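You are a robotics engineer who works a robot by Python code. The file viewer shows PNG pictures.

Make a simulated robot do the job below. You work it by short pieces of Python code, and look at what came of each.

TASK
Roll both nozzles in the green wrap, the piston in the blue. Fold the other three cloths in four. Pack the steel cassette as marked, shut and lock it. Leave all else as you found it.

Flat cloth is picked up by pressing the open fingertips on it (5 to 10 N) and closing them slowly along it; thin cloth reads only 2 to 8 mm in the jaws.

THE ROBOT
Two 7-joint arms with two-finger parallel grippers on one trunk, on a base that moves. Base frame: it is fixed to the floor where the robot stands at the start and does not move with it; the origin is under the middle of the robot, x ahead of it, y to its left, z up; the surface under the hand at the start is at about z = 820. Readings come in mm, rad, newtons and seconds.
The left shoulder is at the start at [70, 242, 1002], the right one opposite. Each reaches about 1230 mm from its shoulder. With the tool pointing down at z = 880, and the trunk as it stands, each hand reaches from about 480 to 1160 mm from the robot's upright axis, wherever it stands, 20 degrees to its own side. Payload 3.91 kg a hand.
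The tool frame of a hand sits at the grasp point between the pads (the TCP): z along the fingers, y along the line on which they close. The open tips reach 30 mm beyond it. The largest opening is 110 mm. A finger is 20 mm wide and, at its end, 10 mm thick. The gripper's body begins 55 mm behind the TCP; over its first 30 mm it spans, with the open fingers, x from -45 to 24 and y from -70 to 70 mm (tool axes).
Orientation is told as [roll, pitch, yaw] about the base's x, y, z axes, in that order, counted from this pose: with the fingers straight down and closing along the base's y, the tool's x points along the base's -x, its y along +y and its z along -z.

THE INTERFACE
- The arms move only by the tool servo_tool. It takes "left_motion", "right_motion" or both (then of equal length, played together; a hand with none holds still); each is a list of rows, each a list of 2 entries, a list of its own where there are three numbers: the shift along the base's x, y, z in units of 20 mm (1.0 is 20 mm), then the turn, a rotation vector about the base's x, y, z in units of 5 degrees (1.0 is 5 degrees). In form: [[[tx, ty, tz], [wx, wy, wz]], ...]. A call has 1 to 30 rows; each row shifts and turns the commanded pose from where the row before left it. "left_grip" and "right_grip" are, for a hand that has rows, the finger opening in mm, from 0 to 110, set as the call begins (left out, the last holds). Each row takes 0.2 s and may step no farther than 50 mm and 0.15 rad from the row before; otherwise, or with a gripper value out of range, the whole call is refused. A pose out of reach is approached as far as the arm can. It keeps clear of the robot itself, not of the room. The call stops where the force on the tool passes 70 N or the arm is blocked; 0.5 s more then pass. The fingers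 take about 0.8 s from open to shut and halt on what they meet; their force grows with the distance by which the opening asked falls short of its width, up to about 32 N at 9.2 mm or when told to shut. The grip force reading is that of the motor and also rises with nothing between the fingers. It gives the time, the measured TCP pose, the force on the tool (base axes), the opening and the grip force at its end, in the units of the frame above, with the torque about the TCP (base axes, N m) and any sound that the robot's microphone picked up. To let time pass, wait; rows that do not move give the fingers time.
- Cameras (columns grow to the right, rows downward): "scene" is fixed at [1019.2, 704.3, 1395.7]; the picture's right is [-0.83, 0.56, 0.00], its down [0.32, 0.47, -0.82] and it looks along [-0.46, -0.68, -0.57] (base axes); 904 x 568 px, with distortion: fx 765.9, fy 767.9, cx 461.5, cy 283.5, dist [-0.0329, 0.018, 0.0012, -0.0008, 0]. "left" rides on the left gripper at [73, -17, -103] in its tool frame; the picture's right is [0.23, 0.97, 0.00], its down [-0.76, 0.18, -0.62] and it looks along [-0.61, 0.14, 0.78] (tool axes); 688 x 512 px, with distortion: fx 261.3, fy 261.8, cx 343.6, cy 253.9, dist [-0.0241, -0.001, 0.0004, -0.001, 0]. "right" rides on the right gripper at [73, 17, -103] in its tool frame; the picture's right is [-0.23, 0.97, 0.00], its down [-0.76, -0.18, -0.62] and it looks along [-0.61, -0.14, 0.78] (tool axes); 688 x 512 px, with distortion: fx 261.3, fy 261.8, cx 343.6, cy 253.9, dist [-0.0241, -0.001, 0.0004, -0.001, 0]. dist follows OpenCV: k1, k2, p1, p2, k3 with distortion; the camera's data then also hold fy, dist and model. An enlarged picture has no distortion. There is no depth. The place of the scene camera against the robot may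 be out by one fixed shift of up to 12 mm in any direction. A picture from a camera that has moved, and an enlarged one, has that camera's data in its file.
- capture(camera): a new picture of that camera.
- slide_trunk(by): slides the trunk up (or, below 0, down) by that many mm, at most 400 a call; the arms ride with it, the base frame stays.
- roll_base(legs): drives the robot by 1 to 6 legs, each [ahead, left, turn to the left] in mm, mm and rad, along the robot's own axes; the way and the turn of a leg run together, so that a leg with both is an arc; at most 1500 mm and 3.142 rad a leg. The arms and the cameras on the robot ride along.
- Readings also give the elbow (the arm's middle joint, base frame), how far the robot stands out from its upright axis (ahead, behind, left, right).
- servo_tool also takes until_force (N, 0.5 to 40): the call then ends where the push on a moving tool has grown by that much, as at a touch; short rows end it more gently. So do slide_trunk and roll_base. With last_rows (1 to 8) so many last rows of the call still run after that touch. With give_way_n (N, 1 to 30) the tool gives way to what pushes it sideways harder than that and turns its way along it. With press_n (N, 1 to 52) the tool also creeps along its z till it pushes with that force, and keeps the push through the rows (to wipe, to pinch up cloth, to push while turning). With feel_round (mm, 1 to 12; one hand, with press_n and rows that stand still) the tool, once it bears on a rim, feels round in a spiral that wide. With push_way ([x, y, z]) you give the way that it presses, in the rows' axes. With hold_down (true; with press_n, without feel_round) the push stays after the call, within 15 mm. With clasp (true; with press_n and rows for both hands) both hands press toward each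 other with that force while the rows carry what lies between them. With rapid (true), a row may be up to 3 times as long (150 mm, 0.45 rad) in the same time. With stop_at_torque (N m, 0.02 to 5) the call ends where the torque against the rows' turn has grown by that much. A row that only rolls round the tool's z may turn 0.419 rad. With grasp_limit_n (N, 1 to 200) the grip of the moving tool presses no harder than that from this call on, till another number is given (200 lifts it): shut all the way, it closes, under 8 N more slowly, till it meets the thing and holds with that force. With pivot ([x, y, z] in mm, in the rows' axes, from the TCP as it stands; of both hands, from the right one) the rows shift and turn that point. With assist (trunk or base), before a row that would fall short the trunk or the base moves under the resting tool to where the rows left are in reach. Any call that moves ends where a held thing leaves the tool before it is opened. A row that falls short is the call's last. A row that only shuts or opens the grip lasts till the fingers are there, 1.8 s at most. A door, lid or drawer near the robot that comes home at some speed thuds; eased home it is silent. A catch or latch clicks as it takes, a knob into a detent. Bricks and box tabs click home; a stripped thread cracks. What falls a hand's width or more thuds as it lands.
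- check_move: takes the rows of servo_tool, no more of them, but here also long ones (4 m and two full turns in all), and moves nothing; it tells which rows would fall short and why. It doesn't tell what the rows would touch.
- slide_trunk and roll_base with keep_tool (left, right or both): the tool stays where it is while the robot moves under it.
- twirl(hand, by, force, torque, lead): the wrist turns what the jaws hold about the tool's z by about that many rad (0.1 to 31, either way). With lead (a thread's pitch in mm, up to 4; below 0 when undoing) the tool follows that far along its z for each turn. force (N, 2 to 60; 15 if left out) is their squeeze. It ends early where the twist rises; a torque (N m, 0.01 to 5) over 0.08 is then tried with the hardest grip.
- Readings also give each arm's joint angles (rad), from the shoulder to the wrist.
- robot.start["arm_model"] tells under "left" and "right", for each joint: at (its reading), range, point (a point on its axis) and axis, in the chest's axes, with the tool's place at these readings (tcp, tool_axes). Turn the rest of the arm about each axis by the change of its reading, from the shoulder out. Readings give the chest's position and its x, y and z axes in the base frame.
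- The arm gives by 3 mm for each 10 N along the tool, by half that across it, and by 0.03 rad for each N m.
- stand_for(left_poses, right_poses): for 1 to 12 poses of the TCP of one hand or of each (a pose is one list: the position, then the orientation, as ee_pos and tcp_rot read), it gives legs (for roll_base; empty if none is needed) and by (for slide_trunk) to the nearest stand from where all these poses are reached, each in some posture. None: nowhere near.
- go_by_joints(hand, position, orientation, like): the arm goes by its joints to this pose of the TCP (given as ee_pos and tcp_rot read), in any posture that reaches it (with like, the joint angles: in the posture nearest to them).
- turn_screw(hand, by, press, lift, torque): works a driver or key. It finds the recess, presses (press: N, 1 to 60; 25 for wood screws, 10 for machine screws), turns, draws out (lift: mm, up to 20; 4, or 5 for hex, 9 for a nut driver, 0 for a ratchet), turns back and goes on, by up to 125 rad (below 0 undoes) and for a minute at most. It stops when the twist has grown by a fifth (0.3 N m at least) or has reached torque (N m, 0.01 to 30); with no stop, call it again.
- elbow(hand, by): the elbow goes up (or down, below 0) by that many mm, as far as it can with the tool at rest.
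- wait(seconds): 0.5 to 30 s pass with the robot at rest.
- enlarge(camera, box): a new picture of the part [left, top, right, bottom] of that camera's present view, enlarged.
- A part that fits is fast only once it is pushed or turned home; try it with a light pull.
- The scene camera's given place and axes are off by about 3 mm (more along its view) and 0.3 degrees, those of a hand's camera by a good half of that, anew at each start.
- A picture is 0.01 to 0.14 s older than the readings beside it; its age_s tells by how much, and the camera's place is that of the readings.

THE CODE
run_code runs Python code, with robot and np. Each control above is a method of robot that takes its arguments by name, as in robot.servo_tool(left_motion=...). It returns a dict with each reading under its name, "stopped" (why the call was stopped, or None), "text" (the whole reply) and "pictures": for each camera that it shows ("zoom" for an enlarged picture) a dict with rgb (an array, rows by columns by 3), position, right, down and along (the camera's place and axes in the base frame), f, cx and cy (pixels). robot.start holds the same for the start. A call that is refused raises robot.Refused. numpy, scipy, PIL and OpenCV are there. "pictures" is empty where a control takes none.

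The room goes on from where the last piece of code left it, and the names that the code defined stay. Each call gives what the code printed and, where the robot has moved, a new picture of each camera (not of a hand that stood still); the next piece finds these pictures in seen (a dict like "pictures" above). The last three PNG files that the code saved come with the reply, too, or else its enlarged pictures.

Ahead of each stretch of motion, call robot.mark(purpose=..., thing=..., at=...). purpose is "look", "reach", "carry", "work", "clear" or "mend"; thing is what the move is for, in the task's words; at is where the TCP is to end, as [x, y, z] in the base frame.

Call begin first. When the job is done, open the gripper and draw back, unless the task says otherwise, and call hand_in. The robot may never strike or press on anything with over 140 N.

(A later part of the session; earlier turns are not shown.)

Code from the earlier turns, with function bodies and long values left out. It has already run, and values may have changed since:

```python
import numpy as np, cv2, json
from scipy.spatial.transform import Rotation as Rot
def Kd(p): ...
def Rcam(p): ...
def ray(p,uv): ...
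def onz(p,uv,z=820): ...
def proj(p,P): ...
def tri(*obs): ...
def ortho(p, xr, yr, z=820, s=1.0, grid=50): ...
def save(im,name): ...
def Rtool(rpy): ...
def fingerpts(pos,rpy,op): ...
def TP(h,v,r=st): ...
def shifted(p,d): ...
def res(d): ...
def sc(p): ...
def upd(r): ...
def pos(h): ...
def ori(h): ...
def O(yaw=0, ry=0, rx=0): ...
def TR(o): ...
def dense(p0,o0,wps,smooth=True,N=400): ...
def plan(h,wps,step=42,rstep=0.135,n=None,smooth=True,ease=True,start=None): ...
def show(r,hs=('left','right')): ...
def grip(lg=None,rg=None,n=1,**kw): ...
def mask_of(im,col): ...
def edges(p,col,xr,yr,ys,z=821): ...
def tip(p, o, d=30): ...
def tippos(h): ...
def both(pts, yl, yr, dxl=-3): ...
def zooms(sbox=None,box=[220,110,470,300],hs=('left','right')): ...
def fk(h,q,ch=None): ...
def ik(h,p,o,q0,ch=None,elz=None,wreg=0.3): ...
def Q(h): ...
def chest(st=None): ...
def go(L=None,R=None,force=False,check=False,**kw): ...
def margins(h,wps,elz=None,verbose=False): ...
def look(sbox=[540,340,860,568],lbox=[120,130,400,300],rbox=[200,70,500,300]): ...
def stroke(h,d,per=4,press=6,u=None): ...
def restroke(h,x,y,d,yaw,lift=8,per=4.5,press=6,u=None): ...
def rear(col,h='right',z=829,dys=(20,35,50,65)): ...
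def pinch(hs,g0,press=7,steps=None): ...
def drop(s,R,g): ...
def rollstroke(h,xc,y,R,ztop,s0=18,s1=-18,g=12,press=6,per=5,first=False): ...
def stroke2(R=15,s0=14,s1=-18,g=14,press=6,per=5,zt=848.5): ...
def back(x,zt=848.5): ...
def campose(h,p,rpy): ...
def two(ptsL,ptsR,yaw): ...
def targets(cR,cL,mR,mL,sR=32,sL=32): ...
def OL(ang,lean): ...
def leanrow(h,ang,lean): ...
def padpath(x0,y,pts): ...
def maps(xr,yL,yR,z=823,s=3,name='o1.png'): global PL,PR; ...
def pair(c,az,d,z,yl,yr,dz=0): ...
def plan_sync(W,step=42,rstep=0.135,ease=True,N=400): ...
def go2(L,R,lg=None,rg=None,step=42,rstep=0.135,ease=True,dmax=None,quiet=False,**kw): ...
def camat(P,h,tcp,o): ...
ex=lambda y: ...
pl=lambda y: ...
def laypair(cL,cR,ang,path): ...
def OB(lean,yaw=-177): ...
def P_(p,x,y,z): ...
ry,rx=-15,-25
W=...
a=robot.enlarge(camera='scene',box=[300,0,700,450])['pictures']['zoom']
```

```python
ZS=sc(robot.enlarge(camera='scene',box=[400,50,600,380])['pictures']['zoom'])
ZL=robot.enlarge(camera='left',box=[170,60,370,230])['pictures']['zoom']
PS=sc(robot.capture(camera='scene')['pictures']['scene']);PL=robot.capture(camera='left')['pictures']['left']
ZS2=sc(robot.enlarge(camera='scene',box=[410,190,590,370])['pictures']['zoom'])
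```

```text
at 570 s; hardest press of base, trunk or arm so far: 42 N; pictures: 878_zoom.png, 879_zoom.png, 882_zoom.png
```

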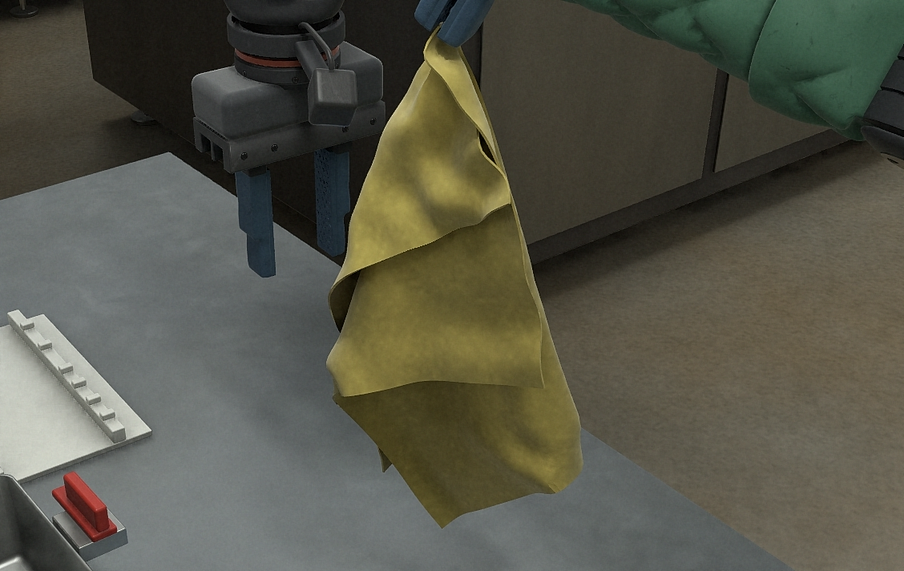

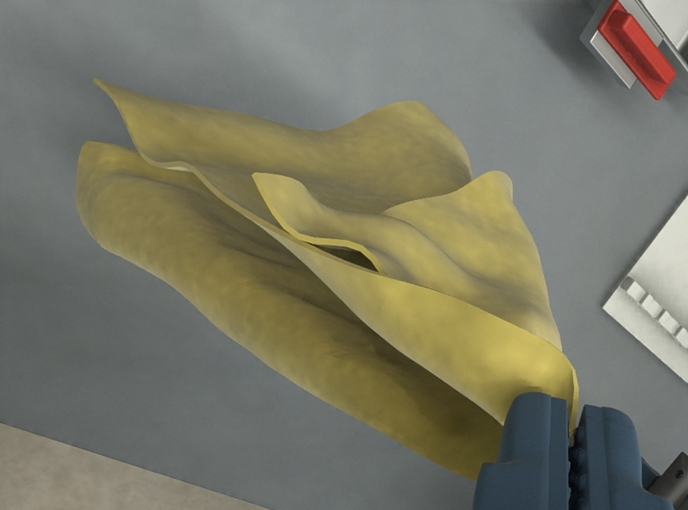

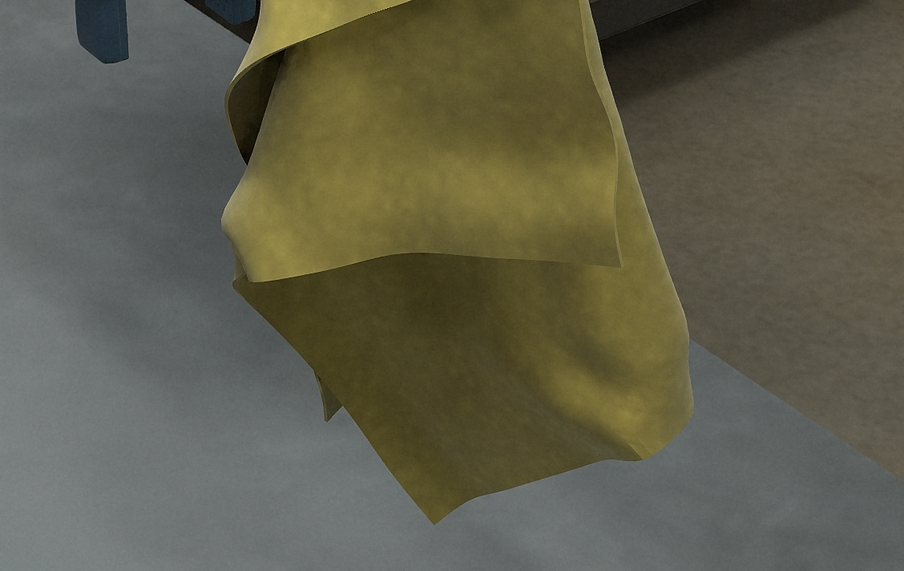

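```python
print('tip',tippos('left').round(1),proj(ZS,[tippos('left')]))
for n,a,b in [('C2',(ZS2,(621,267)),(ZL,(97,80))),('C1',(ZS,(511,205)),(ZL,(253,175))),('F2',(ZS2,(224,220)),(ZL,(410,101))),('F1',(ZS2,(226,100)),(ZL,(497,173))),('K',(ZS2,(645,460)),(ZL,(86,143))),('Kb',(ZS2,(692,410)),(ZL,(80,200)))]:
    X,e=tri(a,b);print(n,X.round(1),np.round(e,1))
```

```text
tip [ 690.1  254.3 1195.1] [[444.72743332  26.32783912]]
C2 [ 679.5  323.5 1042.9] [0.2 0.2]
C1 [ 692.7  308.1 1133.4] [0.2 0.2]
F2 [ 736.9  243.1 1030.8] [9.1 9.1]
F1 [ 732.1  225.2 1059.9] [2.1 2.1]
K [648.7 306.5 955.9] [0. 0.]
Kb [630.3 302.5 963.3] [1.3 1.3]
at 570 s; hardest press of base, trunk or arm so far: 42 N; pictures: none, as the robot has not moved
```

```python
L=[tip([672,350,1185],O(-80,-12,-22)),tip([660,430,1170],O(-8,-10,-20))]
R=[tip([645,110,1010],O(-90,0,30)),tip([650,235,1065],O(-90,0,65))]
go(L=L,R=R+[tip([650,380,1015],O(-90,0,65))],check=True)
robot.mark(purpose='mend',thing='yellow cloth',at=R[-1][0].round().tolist())
r=go2(L,R,rg=30,rstep=0.12)
ZS=sc(robot.enlarge(camera='scene',box=[450,100,800,500])['pictures']['zoom'])
ZR=robot.enlarge(camera='right',box=[200,50,500,330])['pictures']['zoom']
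ZL=robot.enlarge(camera='left',box=[280,20,580,260])['pictures']['zoom']
```

```text
CHECK every row is in reach {'left': ((0.3, 6), 0.0, 1124), 'right': ((0.32, 4), 0.0, 1113)}
t 575.7 stopped: None {}
  left [654.7, 440.0, 1198.1] [-18.3 -11.8  -4.8] F [-0.2, 0.3, -0.3] op 1.7 gf 32.1 q [2.276, 0.691, -1.653, 1.948, 2.143, -1.335, 1.155]
  right [649.9, 208.9, 1077.5] [  0.  65. -90.] F [-0.4, 1.3, 1.0] op 30.0 gf 0.1 q [1.901, 1.23, -1.613, 2.136, -0.552, 0.864, -0.883]
at 576 s; hardest press of base, trunk or arm so far: 42 N; pictures: scene, right, left, 886_zoom.png, 887_zoom.png, 888_zoom.png
```

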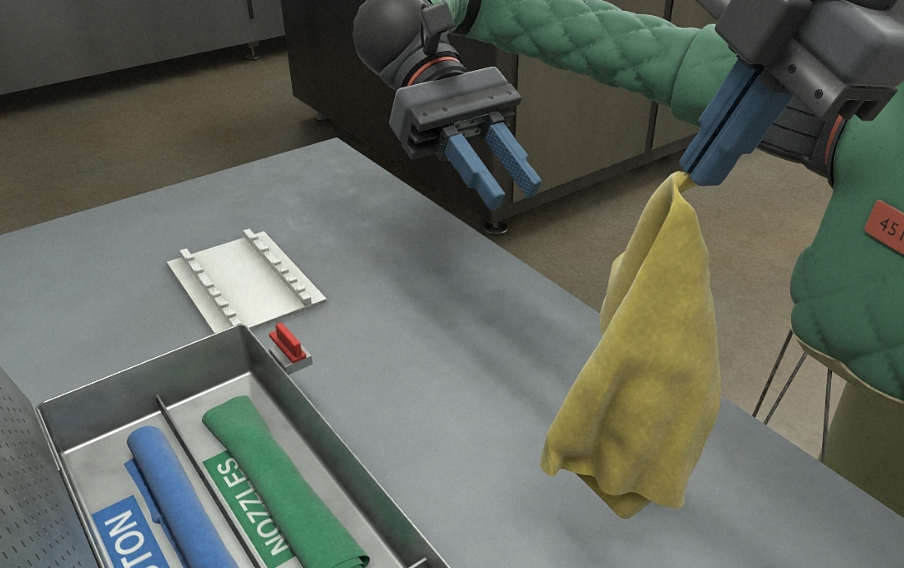

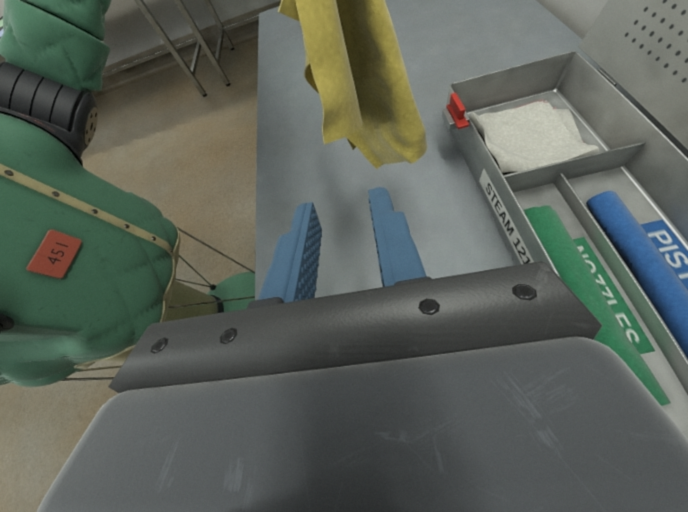

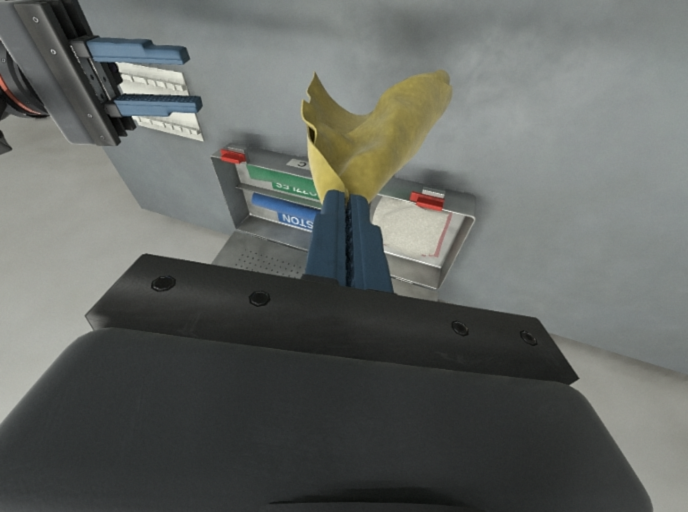

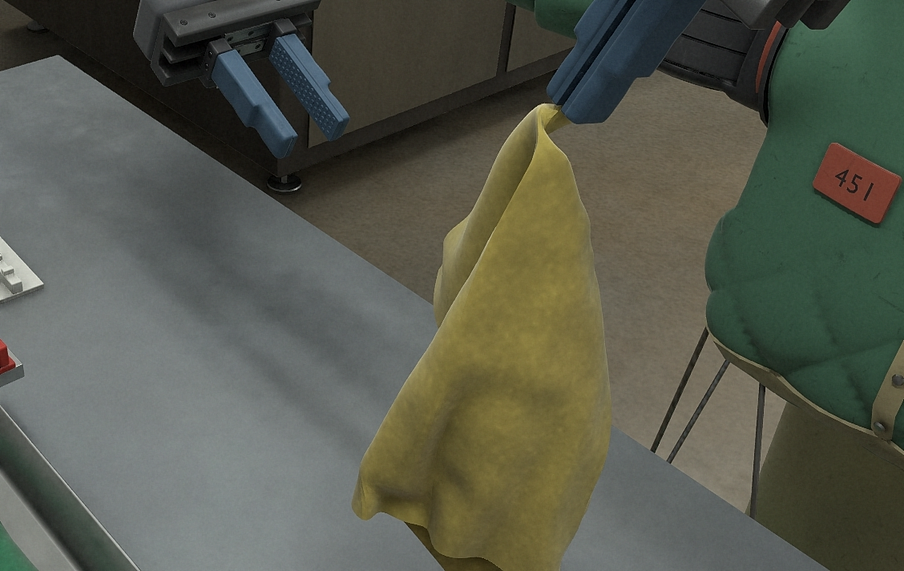

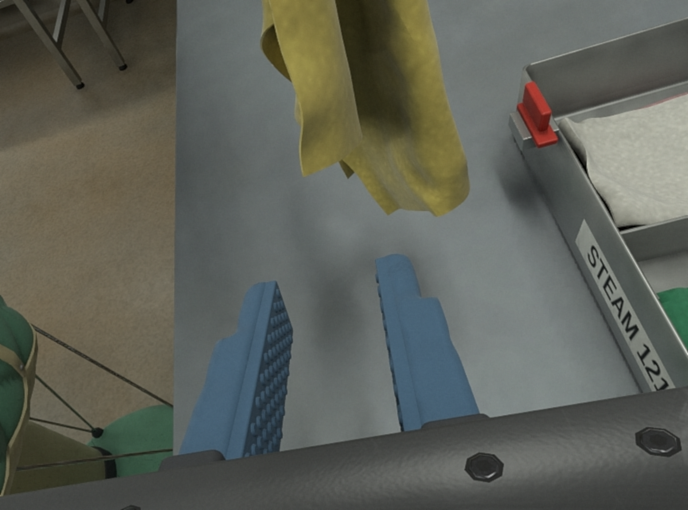

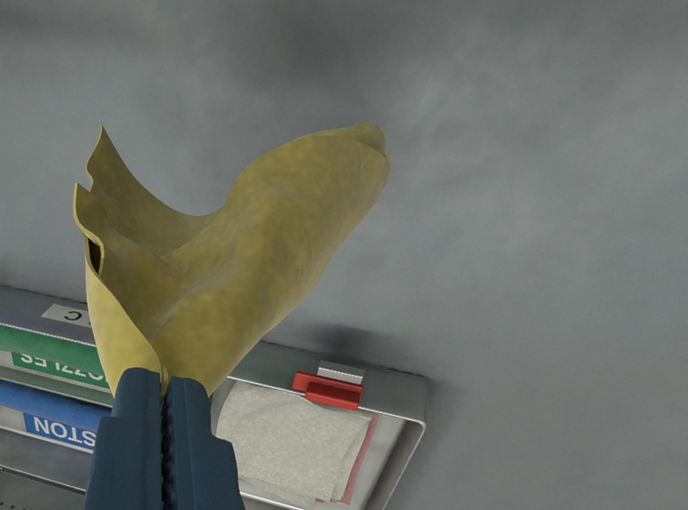

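```python
PRr=robot.capture(camera='right')['pictures']['right']
ZR2=robot.enlarge(camera='right',box=[260,0,440,170])['pictures']['zoom']
ZL2=robot.enlarge(camera='left',box=[290,60,390,160])['pictures']['zoom']
X,e=tri((ZR,(301,176)),(ZL,(103,126)));print('C2',X.round(1),np.round(e,1))
print(tri((PRr,(323,143)),(seen['left'],(315,72))))
print(tri((PRr,(279,12)),(seen['left'],(302,101))))
print('in scene',proj(ZS,[X]))
```

```text
C2 [ 634.9  346.3 1021.5] [1. 1.]
(array([ 632.96033735,  345.49189291, 1024.32374822]), [0.06014569273983949, 0.060145692740104804])
(array([ 628.2122287 ,  376.34857487, 1112.87420814]), [0.36928065153802814, 0.3692806515379198])
in scene [[448.30031896 273.71840786]]
at 579 s; hardest press of base, trunk or arm so far: 42 N; pictures: 891_zoom.png, 892_zoom.png
```

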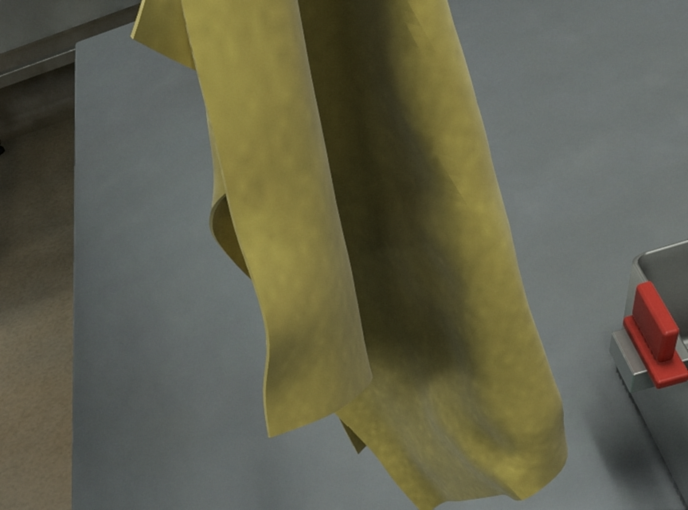

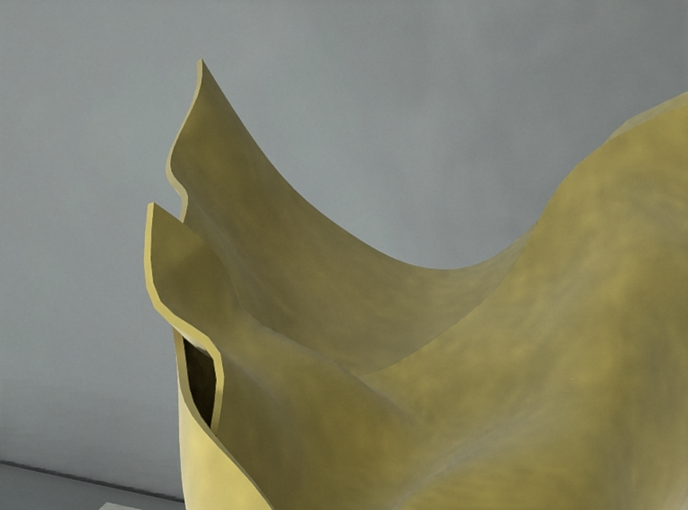

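```python
def epi(pA,uv,pB,poly):
    P=np.array(poly,float);t=np.linspace(0,len(P)-1,300);U=np.stack([np.interp(t,np.arange(len(P)),P[:,k]) for k in(0,1)],1)
    res=[tri((pA,uv),(pB,tuple(u))) for u in U];i=int(np.argmin([r_[1][0] for r_ in res]));return res[i][0].round(1),round(res[i][1][0],1),U[i].round()
print(tri((ZR2,(269,437)),(ZL2,(201,59))))
bot=[(201,59),(225,95),(260,148),(300,195),(350,235),(400,261),(440,269),(480,262)]
for uv in[(300,427),(335,412),(360,395),(370,382)]: print('bottom',epi(ZR2,uv,ZL2,bot))
endp=[(201,59),(195,90),(180,125),(168,160),(172,180),(185,195),(182,220)]
for uv in[(266,390),(267,340),(255,290),(235,235)]: print('end',epi(ZR2,uv,ZL2,endp))
```

```text
(array([ 633.58366258,  342.18531765, 1024.30728515]), [0.7734375133818006, 0.7734375133819692])
bottom (array([ 643.9,  349.4, 1019.5]), 0.0, array([247., 129.]))
bottom (array([ 655.4,  359.2, 1013.9]), 0.0, array([302., 197.]))
bottom (array([ 664.4,  373.5, 1006.7]), 0.0, array([377., 249.]))
bottom (array([ 668.2,  385.9, 1001. ]), 0.6, array([440., 269.]))
end (array([ 637.5,  345.6, 1038.4]), 0.0, array([186., 111.]))
end (array([ 641.7,  348.4, 1051.8]), 0.0, array([168., 161.]))
end (array([ 641.7,  355.2, 1062.3]), 0.0, array([177., 186.]))
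end (array([ 639.9,  362. , 1073.8]), 0.0, array([184., 203.]))
at 579 s; hardest press of base, trunk or arm so far: 42 N; pictures: none, as the robot has not moved
```

```python
oC=Rot.from_euler('z',-41,degrees=True)*O(-90,0,66)
dC=TR(oC)[:,2];g=np.array([654,360,1031.])
W=[tip(g-dC*60,oC),tip(g,oC)]
go(R=W,check=True)
robot.mark(purpose='mend',thing='yellow cloth',at=W[-1][0].round().tolist())
r=go(R=W,rg=30,step=25)
ZL2=robot.enlarge(camera='left',box=[240,20,420,180])['pictures']['zoom'];save(ZL2['rgb'],'o1.png')
a=robot.enlarge(camera='right',box=[250,90,450,290])['pictures']['zoom'];save(a['rgb'],'o2.png')
```

```text
CHECK every row is in reach {'right': ((0.02, 4), 0.0, 1073)}
CHECK every row is in reach {'right': ((0.02, 4), 0.0, 1073)}
Traceback (most recent call last):
  File "code158", line 6, in <module>
    r=go(R=W,rg=30,step=25)
  File "code21", line 24, in go
    if bad and not force: raise RuntimeError('gate')
                          ^^^^^^^^^^^^^^^^^^^^^^^^^^
RuntimeError: gate
at 579 s; hardest press of base, trunk or arm so far: 42 N; pictures: scene
```

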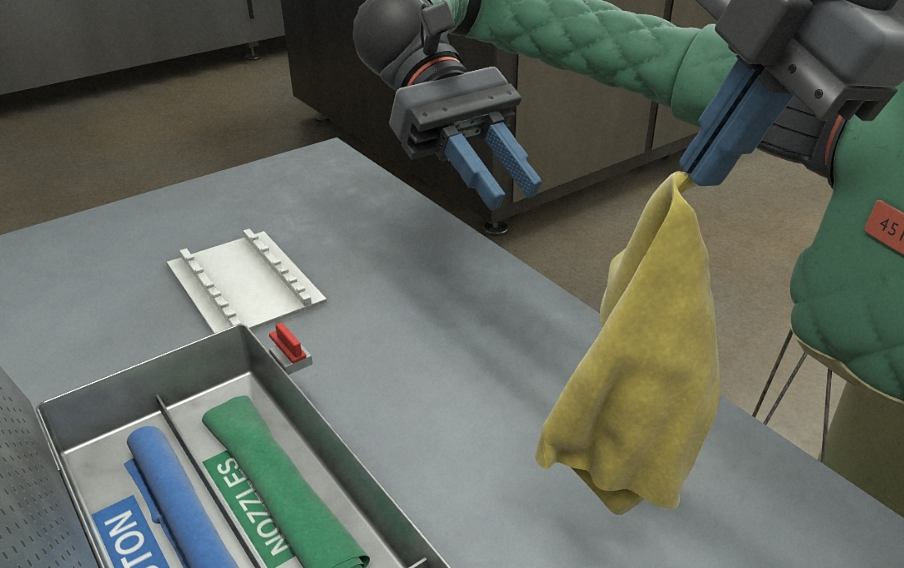

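```python
ZR2=robot.enlarge(camera='right',box=[260,0,440,170])['pictures']['zoom']
ZL2=robot.enlarge(camera='left',box=[290,60,390,160])['pictures']['zoom']
for az,t in [(58,60),(62,60),(58,55)]:
    oC=Rot.from_euler('z',az-90,degrees=True)*O(-90,0,t);dC=TR(oC)[:,2];g=np.array([652,361,1030.])
    print(az,t,margins('right',[tip(g-dC*55,oC),tip(g,oC)]))
```

```text
58 60 ((0.11, 4), 0.0, 1073)
62 60 ((0.13, 4), 0.0, 1073)
58 55 ((0.14, 4), 0.0, 1073)
at 579 s; hardest press of base, trunk or arm so far: 42 N; pictures: 896_zoom.png, 897_zoom.png
```

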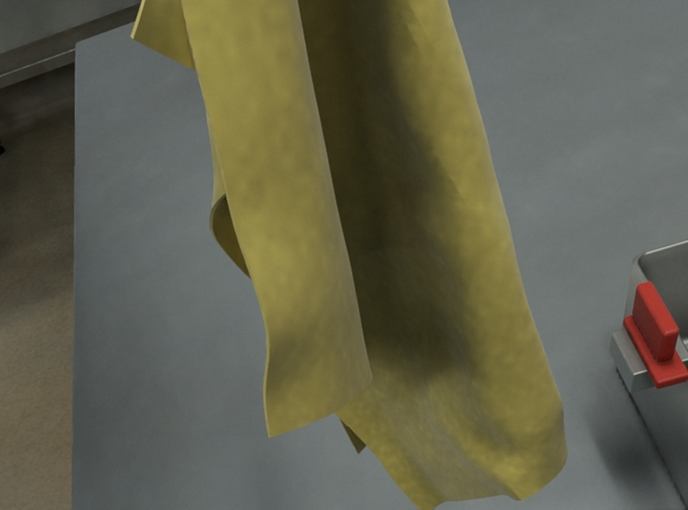

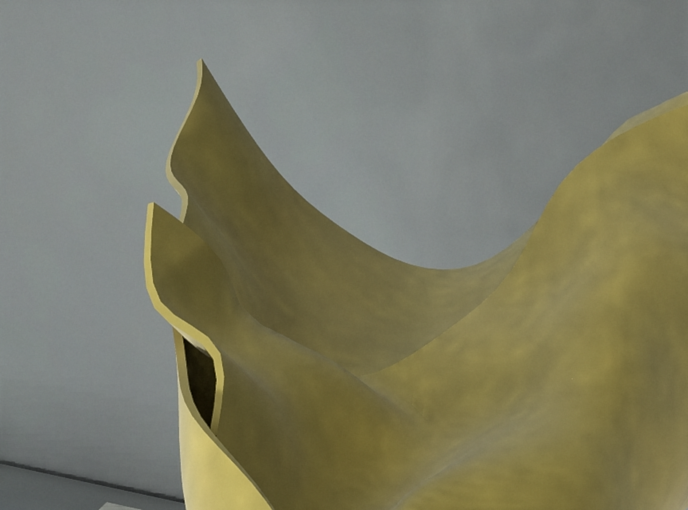

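```python
oC=Rot.from_euler('z',58-90,degrees=True)*O(-90,0,60);dC=TR(oC)[:,2];g=np.array([652,361,1029.])
W=[tip(g-dC*55,oC),tip(g,oC)]
robot.mark(purpose='mend',thing='yellow cloth',at=W[-1][0].round().tolist())
r=go(R=W,rg=32,step=25)
a=robot.enlarge(camera='left',box=[240,20,420,180])['pictures']['zoom'];save(a['rgb'],'o1.png')
a=robot.enlarge(camera='right',box=[250,90,450,290])['pictures']['zoom'];save(a['rgb'],'o2.png')
```

```text
t 581.1 stopped: None {}
  right [638.8, 337.7, 1043.7] [ 1.00e-01  6.01e+01 -1.22e+02] F [-0.4, 2.1, 1.1] op 33.0 gf 0.0 q [2.251, 0.99, -1.984, 2.384, -1.787, 0.473, 0.677]
at 582 s; hardest press of base, trunk or arm so far: 42 N; pictures: scene, right, o1.png, o2.png
```

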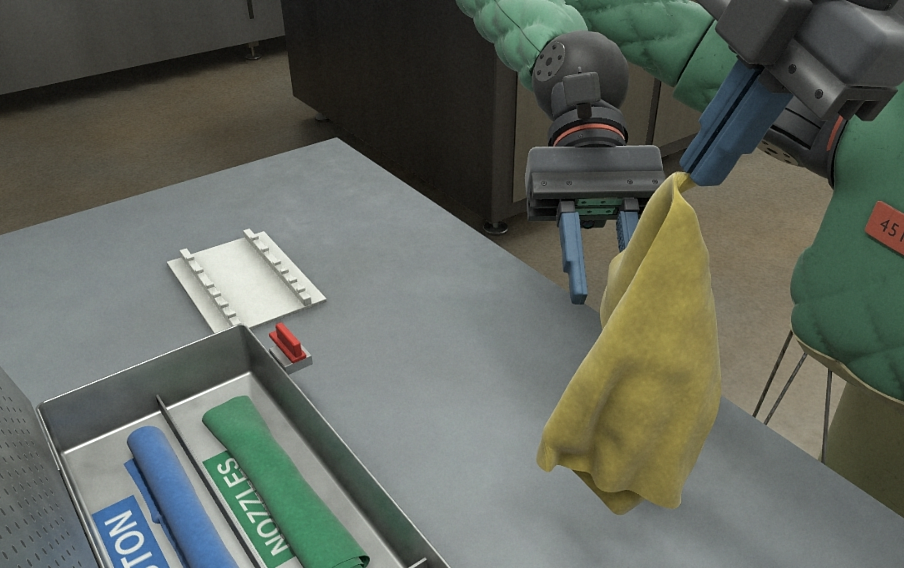

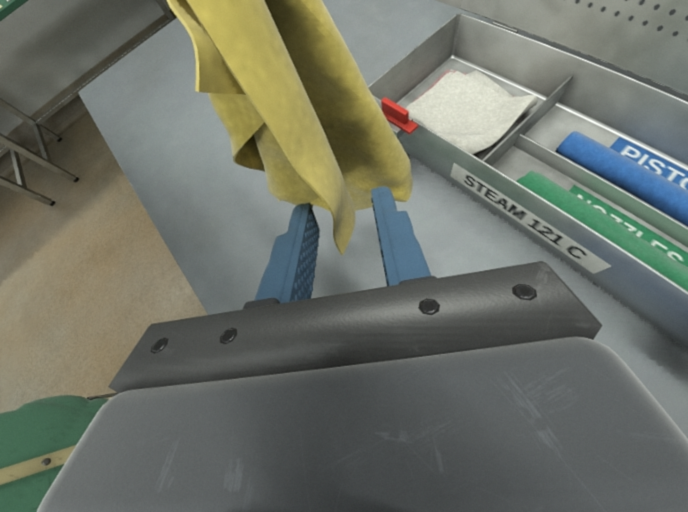

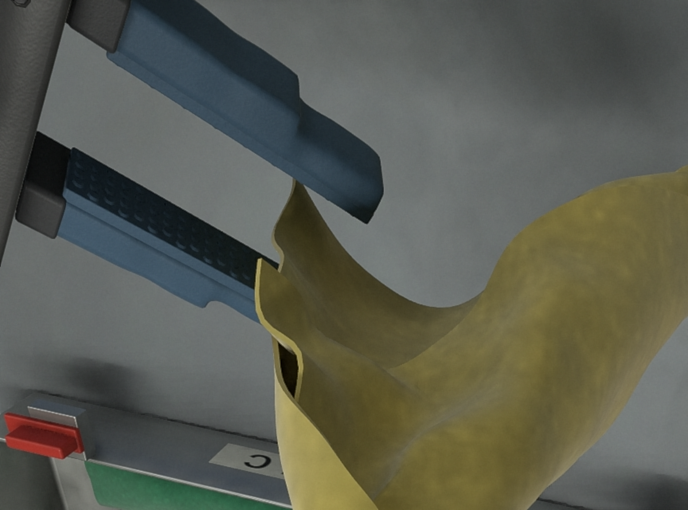

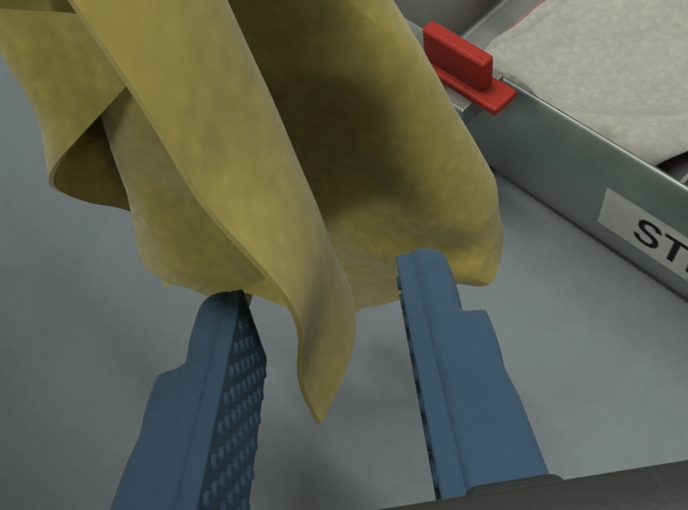

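```python
r=grip(rg=0,n=1)
L=[tip([660,428,1160],O(-4,-8,-20)),tip([660,420,1135],O(0,-5,-18))]
R=[tip([656,300,1075],Rot.from_euler('z',-15,degrees=True)*O(-90,0,45)),tip([660,250,1135],O(-90,-5,22))]
r=go2(L,R,step=25)
a=robot.enlarge(camera='scene',box=[450,80,850,520])['pictures']['zoom'];save(a['rgb'],'o1.png')
```

```text
t 583.4 stopped: None {}
  right [638.4, 338.5, 1044.1] [   0.    60.1 -122.1] F [-0.2, 1.6, 1.2] op 2.0 gf 32.0 q [2.251, 0.99, -1.983, 2.384, -1.789, 0.475, 0.681]
t 585.5 stopped: None {}
  left [656.9, 426.7, 1163.4] [-19.   -4.6   2. ] F [0.6, -11.8, 2.2] op 2.0 gf 31.8 q [2.253, 0.663, -1.691, 1.95, 2.185, -1.314, 1.29]
  right [656.7, 241.0, 1162.2] [  4.6  22.  -89.9] F [-0.3, 12.0, -2.4] op 2.0 gf 32.3 q [2.358, 0.923, -1.829, 2.009, -0.888, 1.342, -0.483]
at 586 s; hardest press of base, trunk or arm so far: 42 N; pictures: scene, right, left, o1.png
```

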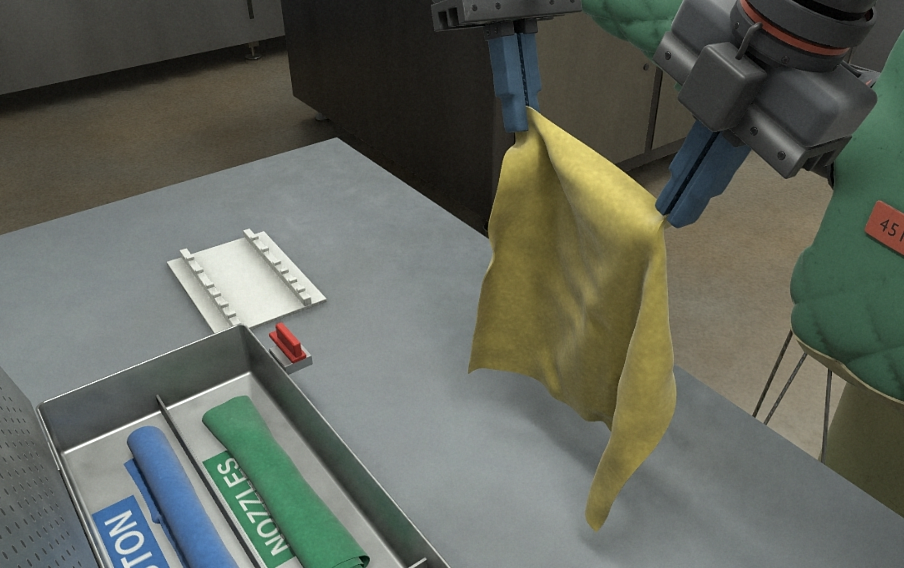

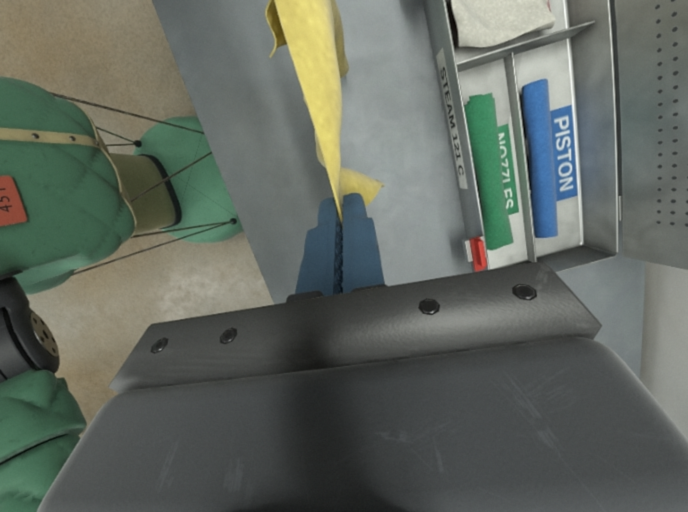

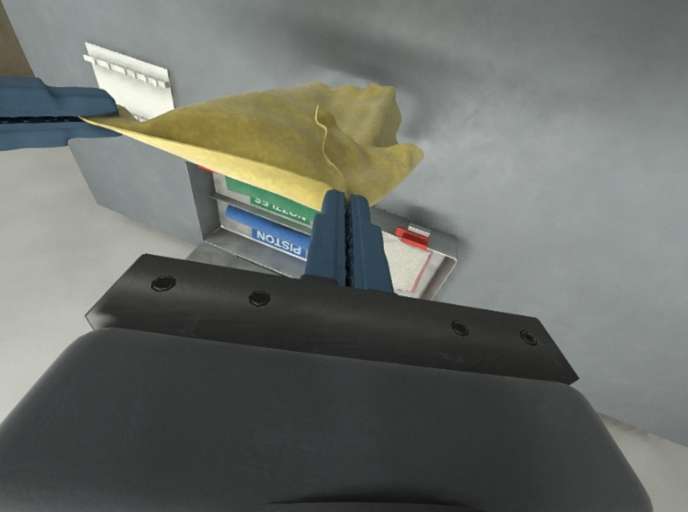

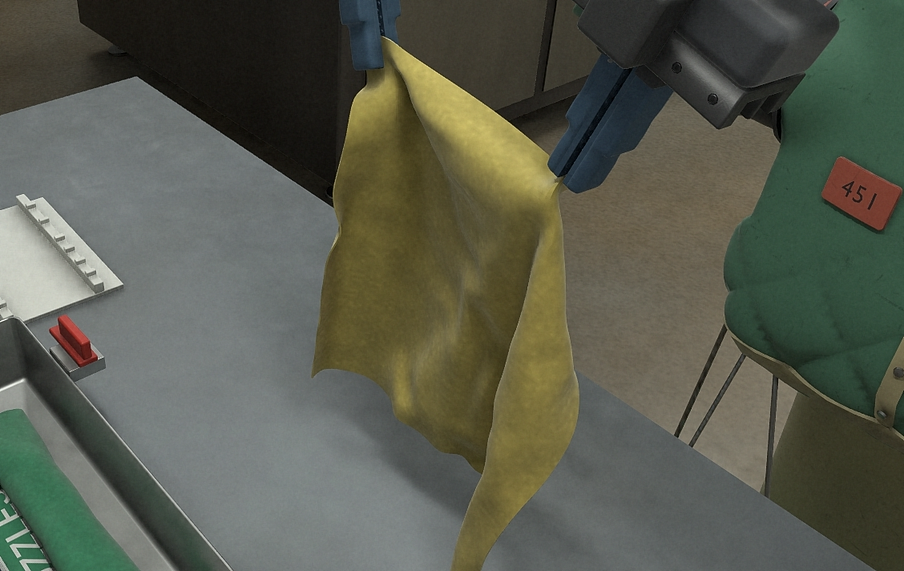

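```python
L=[tip([660,405,1128],O(0,-5,-18))];R=[tip([660,256,1140],O(-90,-5,22))]
robot.mark(purpose='mend',thing='yellow cloth',at=[650,520,1030])
go2(L,R,step=20)
L=[tip([655,450,1130],O(-25,-3,-28)),tip([650,490,1020],O(-90,0,-55))]
R=[tip([660,256,1190],O(-90,-10,28)),tip([660,256,1228],O(-90,-14,34))]
r=go2(L,R,lg=30,step=30)
r=upd(robot.wait(seconds=1.0))
ZS=sc(robot.enlarge(camera='scene',box=[330,0,680,480])['pictures']['zoom']);save(ZS['rgb'],'o1.png')
```

```text
t 587.0 stopped: None {}
  left [658.0, 415.0, 1155.7] [-17.7  -5.    1.5] F [0.6, -4.0, 1.7] op 1.7 gf 31.3 q [2.248, 0.639, -1.696, 1.948, 2.168, -1.316, 1.297]
  right [658.0, 242.0, 1168.2] [  4.9  21.7 -90.1] F [-0.4, 3.9, -1.3] op 2.0 gf 31.9 q [2.363, 0.916, -1.824, 2.0, -0.89, 1.349, -0.476]
t 591.4 stopped: None {}
  left [649.3, 515.9, 1036.8] [  0.3 -55.  -89.9] F [0.3, 0.4, -0.3] op 29.7 gf 0.1 q [1.653, 1.042, -1.349, 2.164, 2.204, -0.918, -0.536]
  right [653.3, 239.5, 1251.6] [ 14.4  34.2 -89.8] F [0.1, 0.7, 0.7] op 2.0 gf 32.3 q [2.417, 0.976, -1.758, 1.981, -0.878, 1.21, -0.433]
at 593 s; hardest press of base, trunk or arm so far: 42 N; pictures: scene, right, left, o1.png
```

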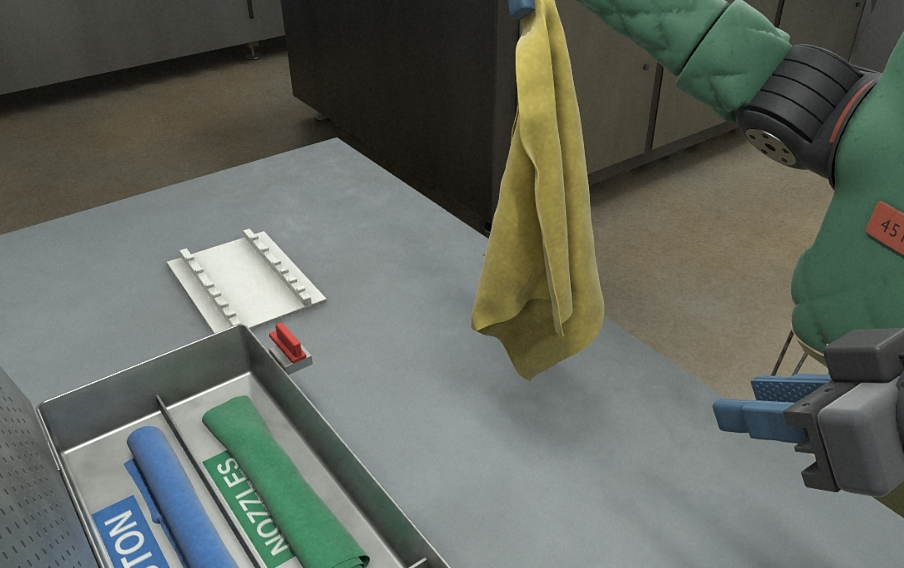

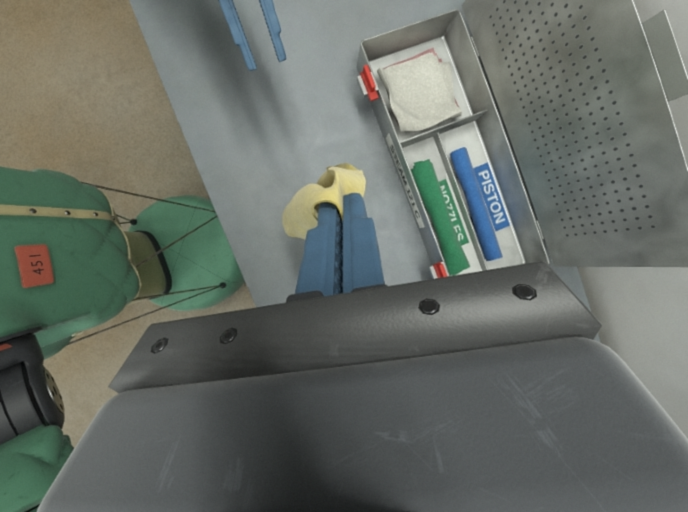

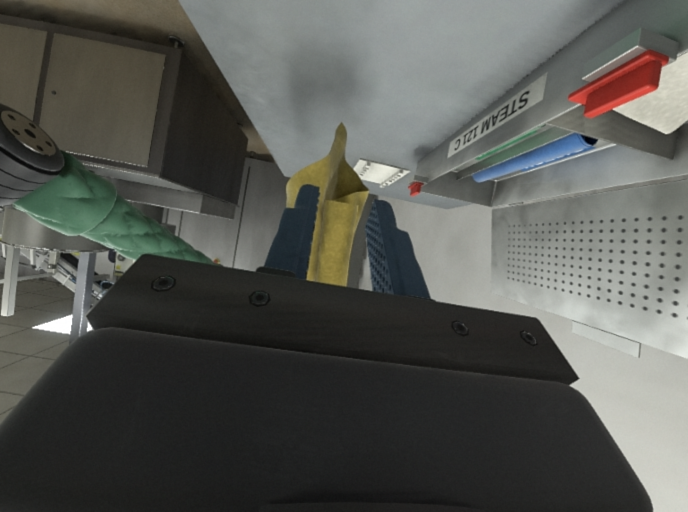

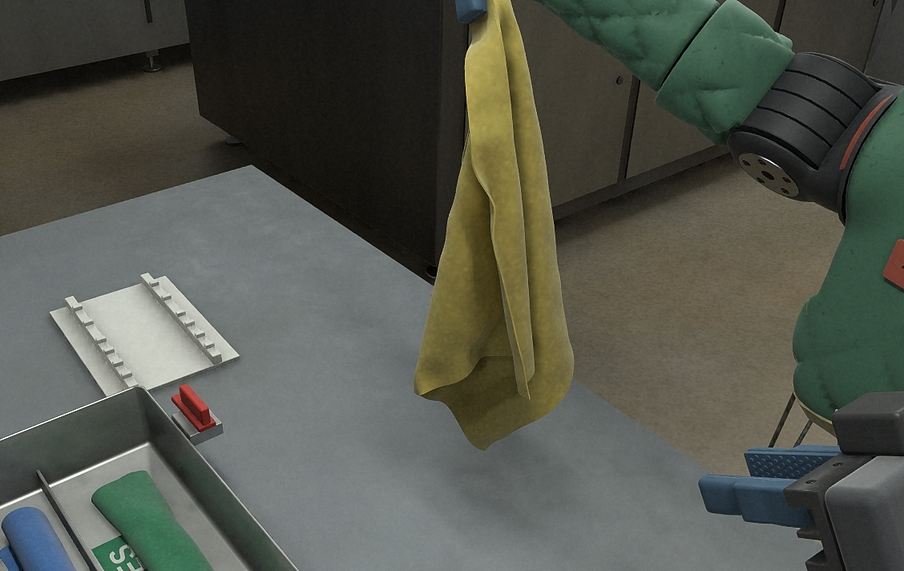

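```python
LID_R1=robot.capture(camera='right')['pictures']['right'];LID_L1=robot.capture(camera='left')['pictures']['left']
LIDZ_R1=robot.enlarge(camera='right',box=[560,0,688,160])['pictures']['zoom'];LIDZ_L1=robot.enlarge(camera='left',box=[540,280,688,390])['pictures']['zoom']
ZS=sc(robot.enlarge(camera='scene',box=[460,230,640,400])['pictures']['zoom'])
ZL=robot.enlarge(camera='left',box=[280,110,410,290])['pictures']['zoom']
ZR=robot.enlarge(camera='right',box=[275,150,385,245])['pictures']['zoom']
```

```text
at 596 s; hardest press of base, trunk or arm so far: 42 N; pictures: 919_zoom.png, 920_zoom.png, 921_zoom.png
```

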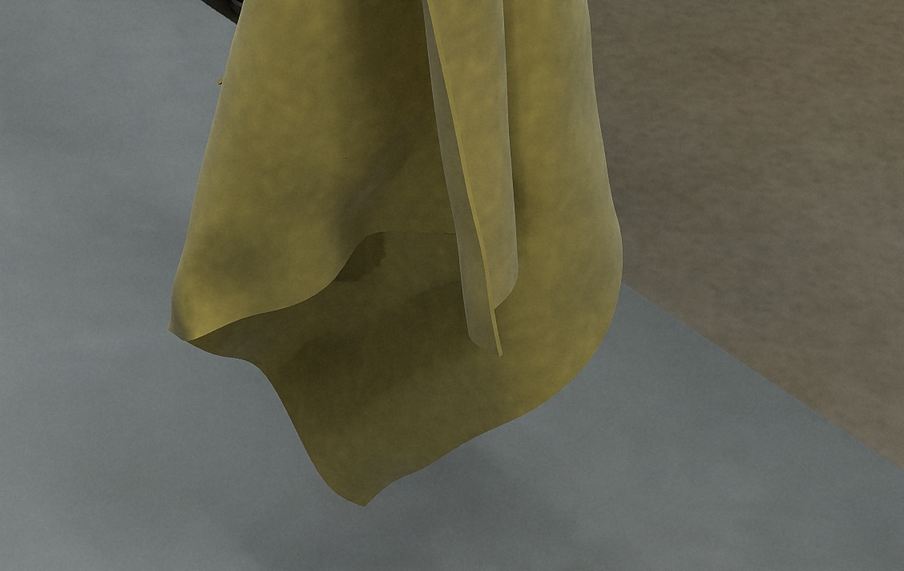

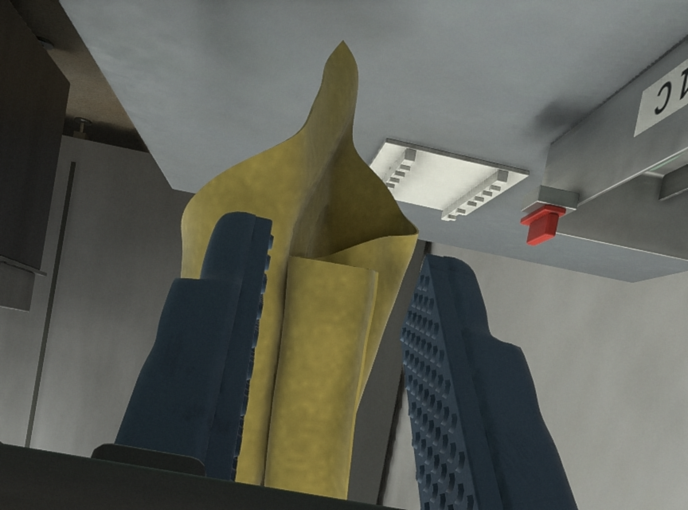

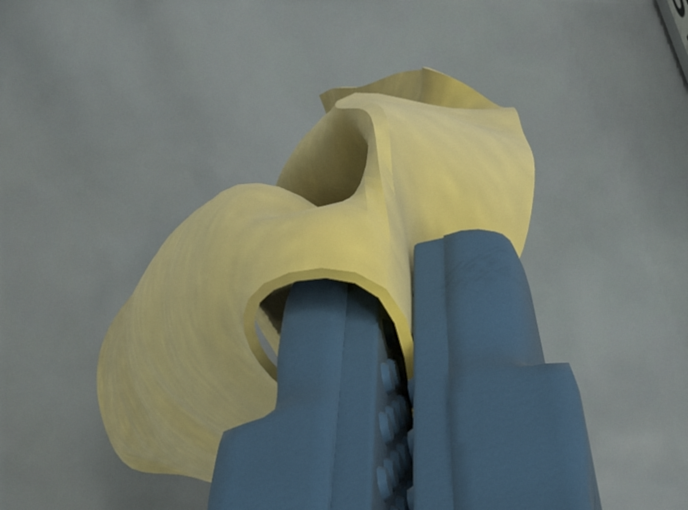

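```python
print('C1',tri((ZS,(501,355)),(ZL,(377,272)),(ZR,(427,68))))
print('C1',tri((ZS,(501,355)),(ZL,(377,272))))
bot=[(377,272),(366,268),(330,262),(290,257)]
for uv in [(485,347),(470,336),(500,307),(516,285)]: print(uv,epi(ZS,uv,ZL,bot))
for uv in [(492,290),(478,210),(452,110),(428,5)]: print('edge',uv,epi(ZS,uv,ZL,[(377,272),(372,320),(360,390),(350,450),(347,495)]))
print(tri((ZS,(364,505)),(ZL,(343,41))))
```

```text
C1 (array([692.88749775, 346.0318881 , 998.57145196]), [8.52910373182608, 12.476849379230766, 18.93463293416816])
C1 (array([680.9747447 , 344.98521964, 994.37116001]), [0.5658877910146682, 0.565887791014714])
(485, 347) (array([679.9, 338.3, 992.6]), 0.0, array([371., 270.]))
(470, 336) (array([679.1, 331.7, 991.4]), 0.0, array([367., 268.]))
(500, 307) (array([665.1, 326.6, 991.1]), 0.0, array([333., 263.]))
(516, 285) (array([655.9, 321.9, 991.2]), 0.0, array([311., 260.]))
edge (492, 290) (array([ 683.3,  342.5, 1014.1]), 0.1, array([372., 322.]))
edge (478, 210) (array([ 684.7,  336.7, 1034.7]), 0.0, array([363., 372.]))
edge (452, 110) (array([ 686.8,  327.2, 1058.5]), 0.1, array([354., 426.]))
edge (428, 5) (array([ 689.9,  319.7, 1084. ]), 0.0, array([348., 481.]))
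(array([655.66848507, 267.42757147, 875.03816724]), [0.7332663940476692, 0.7332663940476655])
at 596 s; hardest press of base, trunk or arm so far: 42 N; pictures: none, as the robot has not moved
```

```python
oC=Rot.from_euler('z',-20,degrees=True)*O(-90,0,-65);dC=TR(oC)[:,2];g=np.array([676,325,1004.])
print(dC)
W=[tip(g-dC*55,oC),tip(g,oC)]
robot.mark(purpose='mend',thing='yellow cloth',at=W[-1][0].round().tolist())
r=go(L=W,lg=28,step=28)
a=robot.enlarge(camera='scene',box=[460,230,720,420])['pictures']['zoom'];save(a['rgb'],'o1.png')
a=robot.enlarge(camera='left',box=[260,110,430,290])['pictures']['zoom'];save(a['rgb'],'o2.png')
```

```text
[-0.30997552 -0.85165074 -0.42261826]
t 598.8 stopped: None {}
  left [686.0, 350.5, 1016.9] [  -0.2  -65.1 -109.8] F [0.2, 0.0, -0.1] op 29.7 gf 0.0 q [1.506, 0.677, -1.299, 1.936, 2.382, -0.937, -0.857]
ELBOW {'left': 986.0} []
at 599 s; hardest press of base, trunk or arm so far: 42 N; pictures: scene, left, o1.png, o2.png
```

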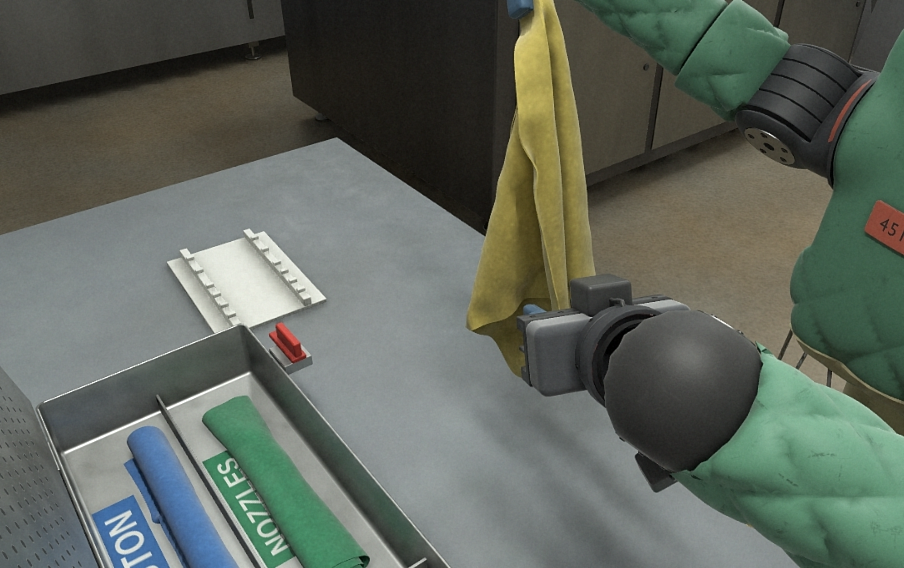

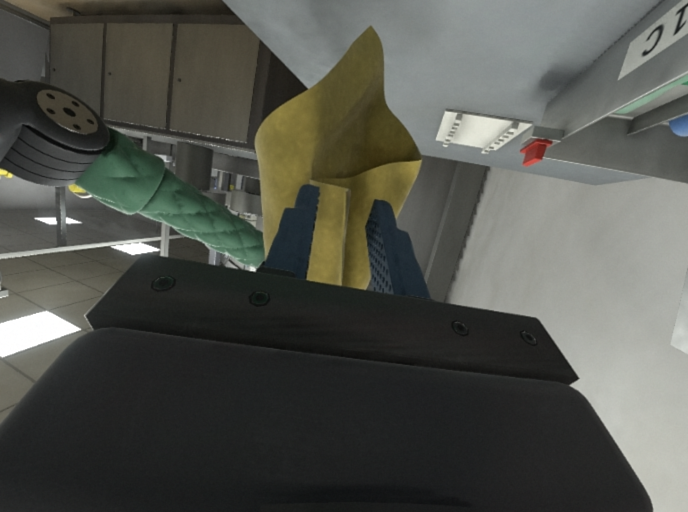

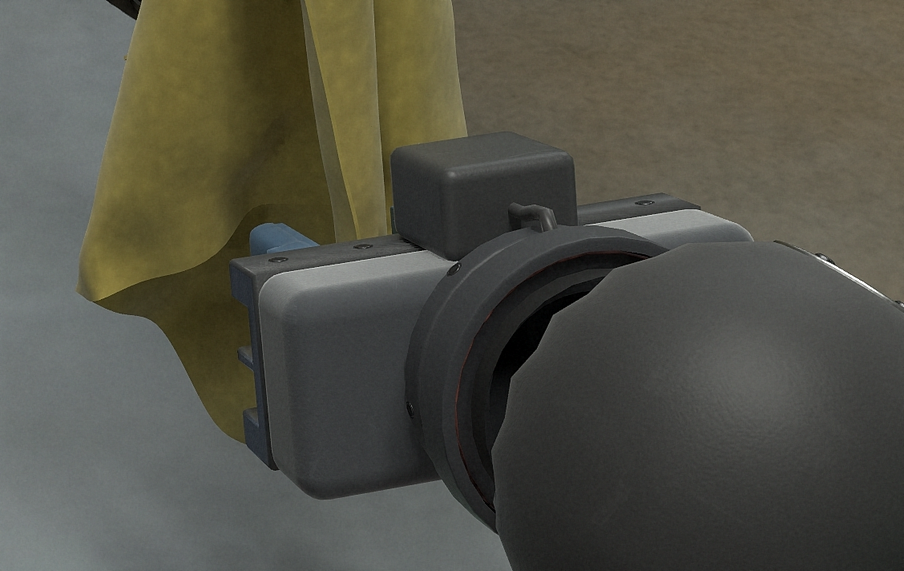

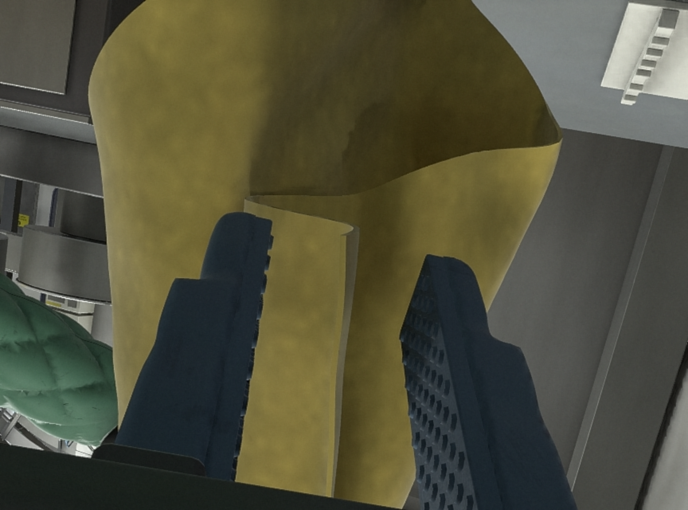

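```python
r=grip(lg=0,n=1)
a=robot.enlarge(camera='left',box=[260,110,430,290])['pictures']['zoom'];save(a['rgb'],'o2.png')
if r['left_opening']>1.2:
    L=[tip([668,385,1040],Rot.from_euler('z',-10,degrees=True)*O(-90,0,-45)),tip([650,440,1135],O(-90,0,-18))]
    R=[tip([655,228,1200],O(-90,-8,28)),tip([650,205,1135],O(-90,0,18))]
    r=go2(L,R,step=25);print(r['left_elbow'],r['right_elbow'])
    a=robot.enlarge(camera='scene',box=[420,50,850,520])['pictures']['zoom'];save(a['rgb'],'o1.png')
```

```text
t 599.6 stopped: None {}
  left [685.3, 350.8, 1016.5] [  -0.3  -65.1 -109.7] F [-0.2, -0.1, -0.1] op 2.0 gf 31.5 q [1.506, 0.679, -1.299, 1.937, 2.382, -0.937, -0.855]
t 602.9 stopped: None {}
  left [650.0, 448.3, 1164.0] [  0.1 -17.9 -90.3] F [0.4, -4.5, -1.4] op 2.0 gf 31.8 q [2.101, 0.693, -1.513, 1.936, 2.18, -1.477, -0.272]
  right [650.2, 197.4, 1163.1] [ -0.1  18.1 -89.9] F [-0.2, 4.8, 0.9] op 2.0 gf 32.0 q [2.372, 0.96, -1.847, 1.981, -0.845, 1.48, -0.546]
[479.0, 966.0, 1228.0] [359.0, -259.0, 1240.0]
at 603 s; hardest press of base, trunk or arm so far: 42 N; pictures: scene, right, left, o2.png, o1.png
```

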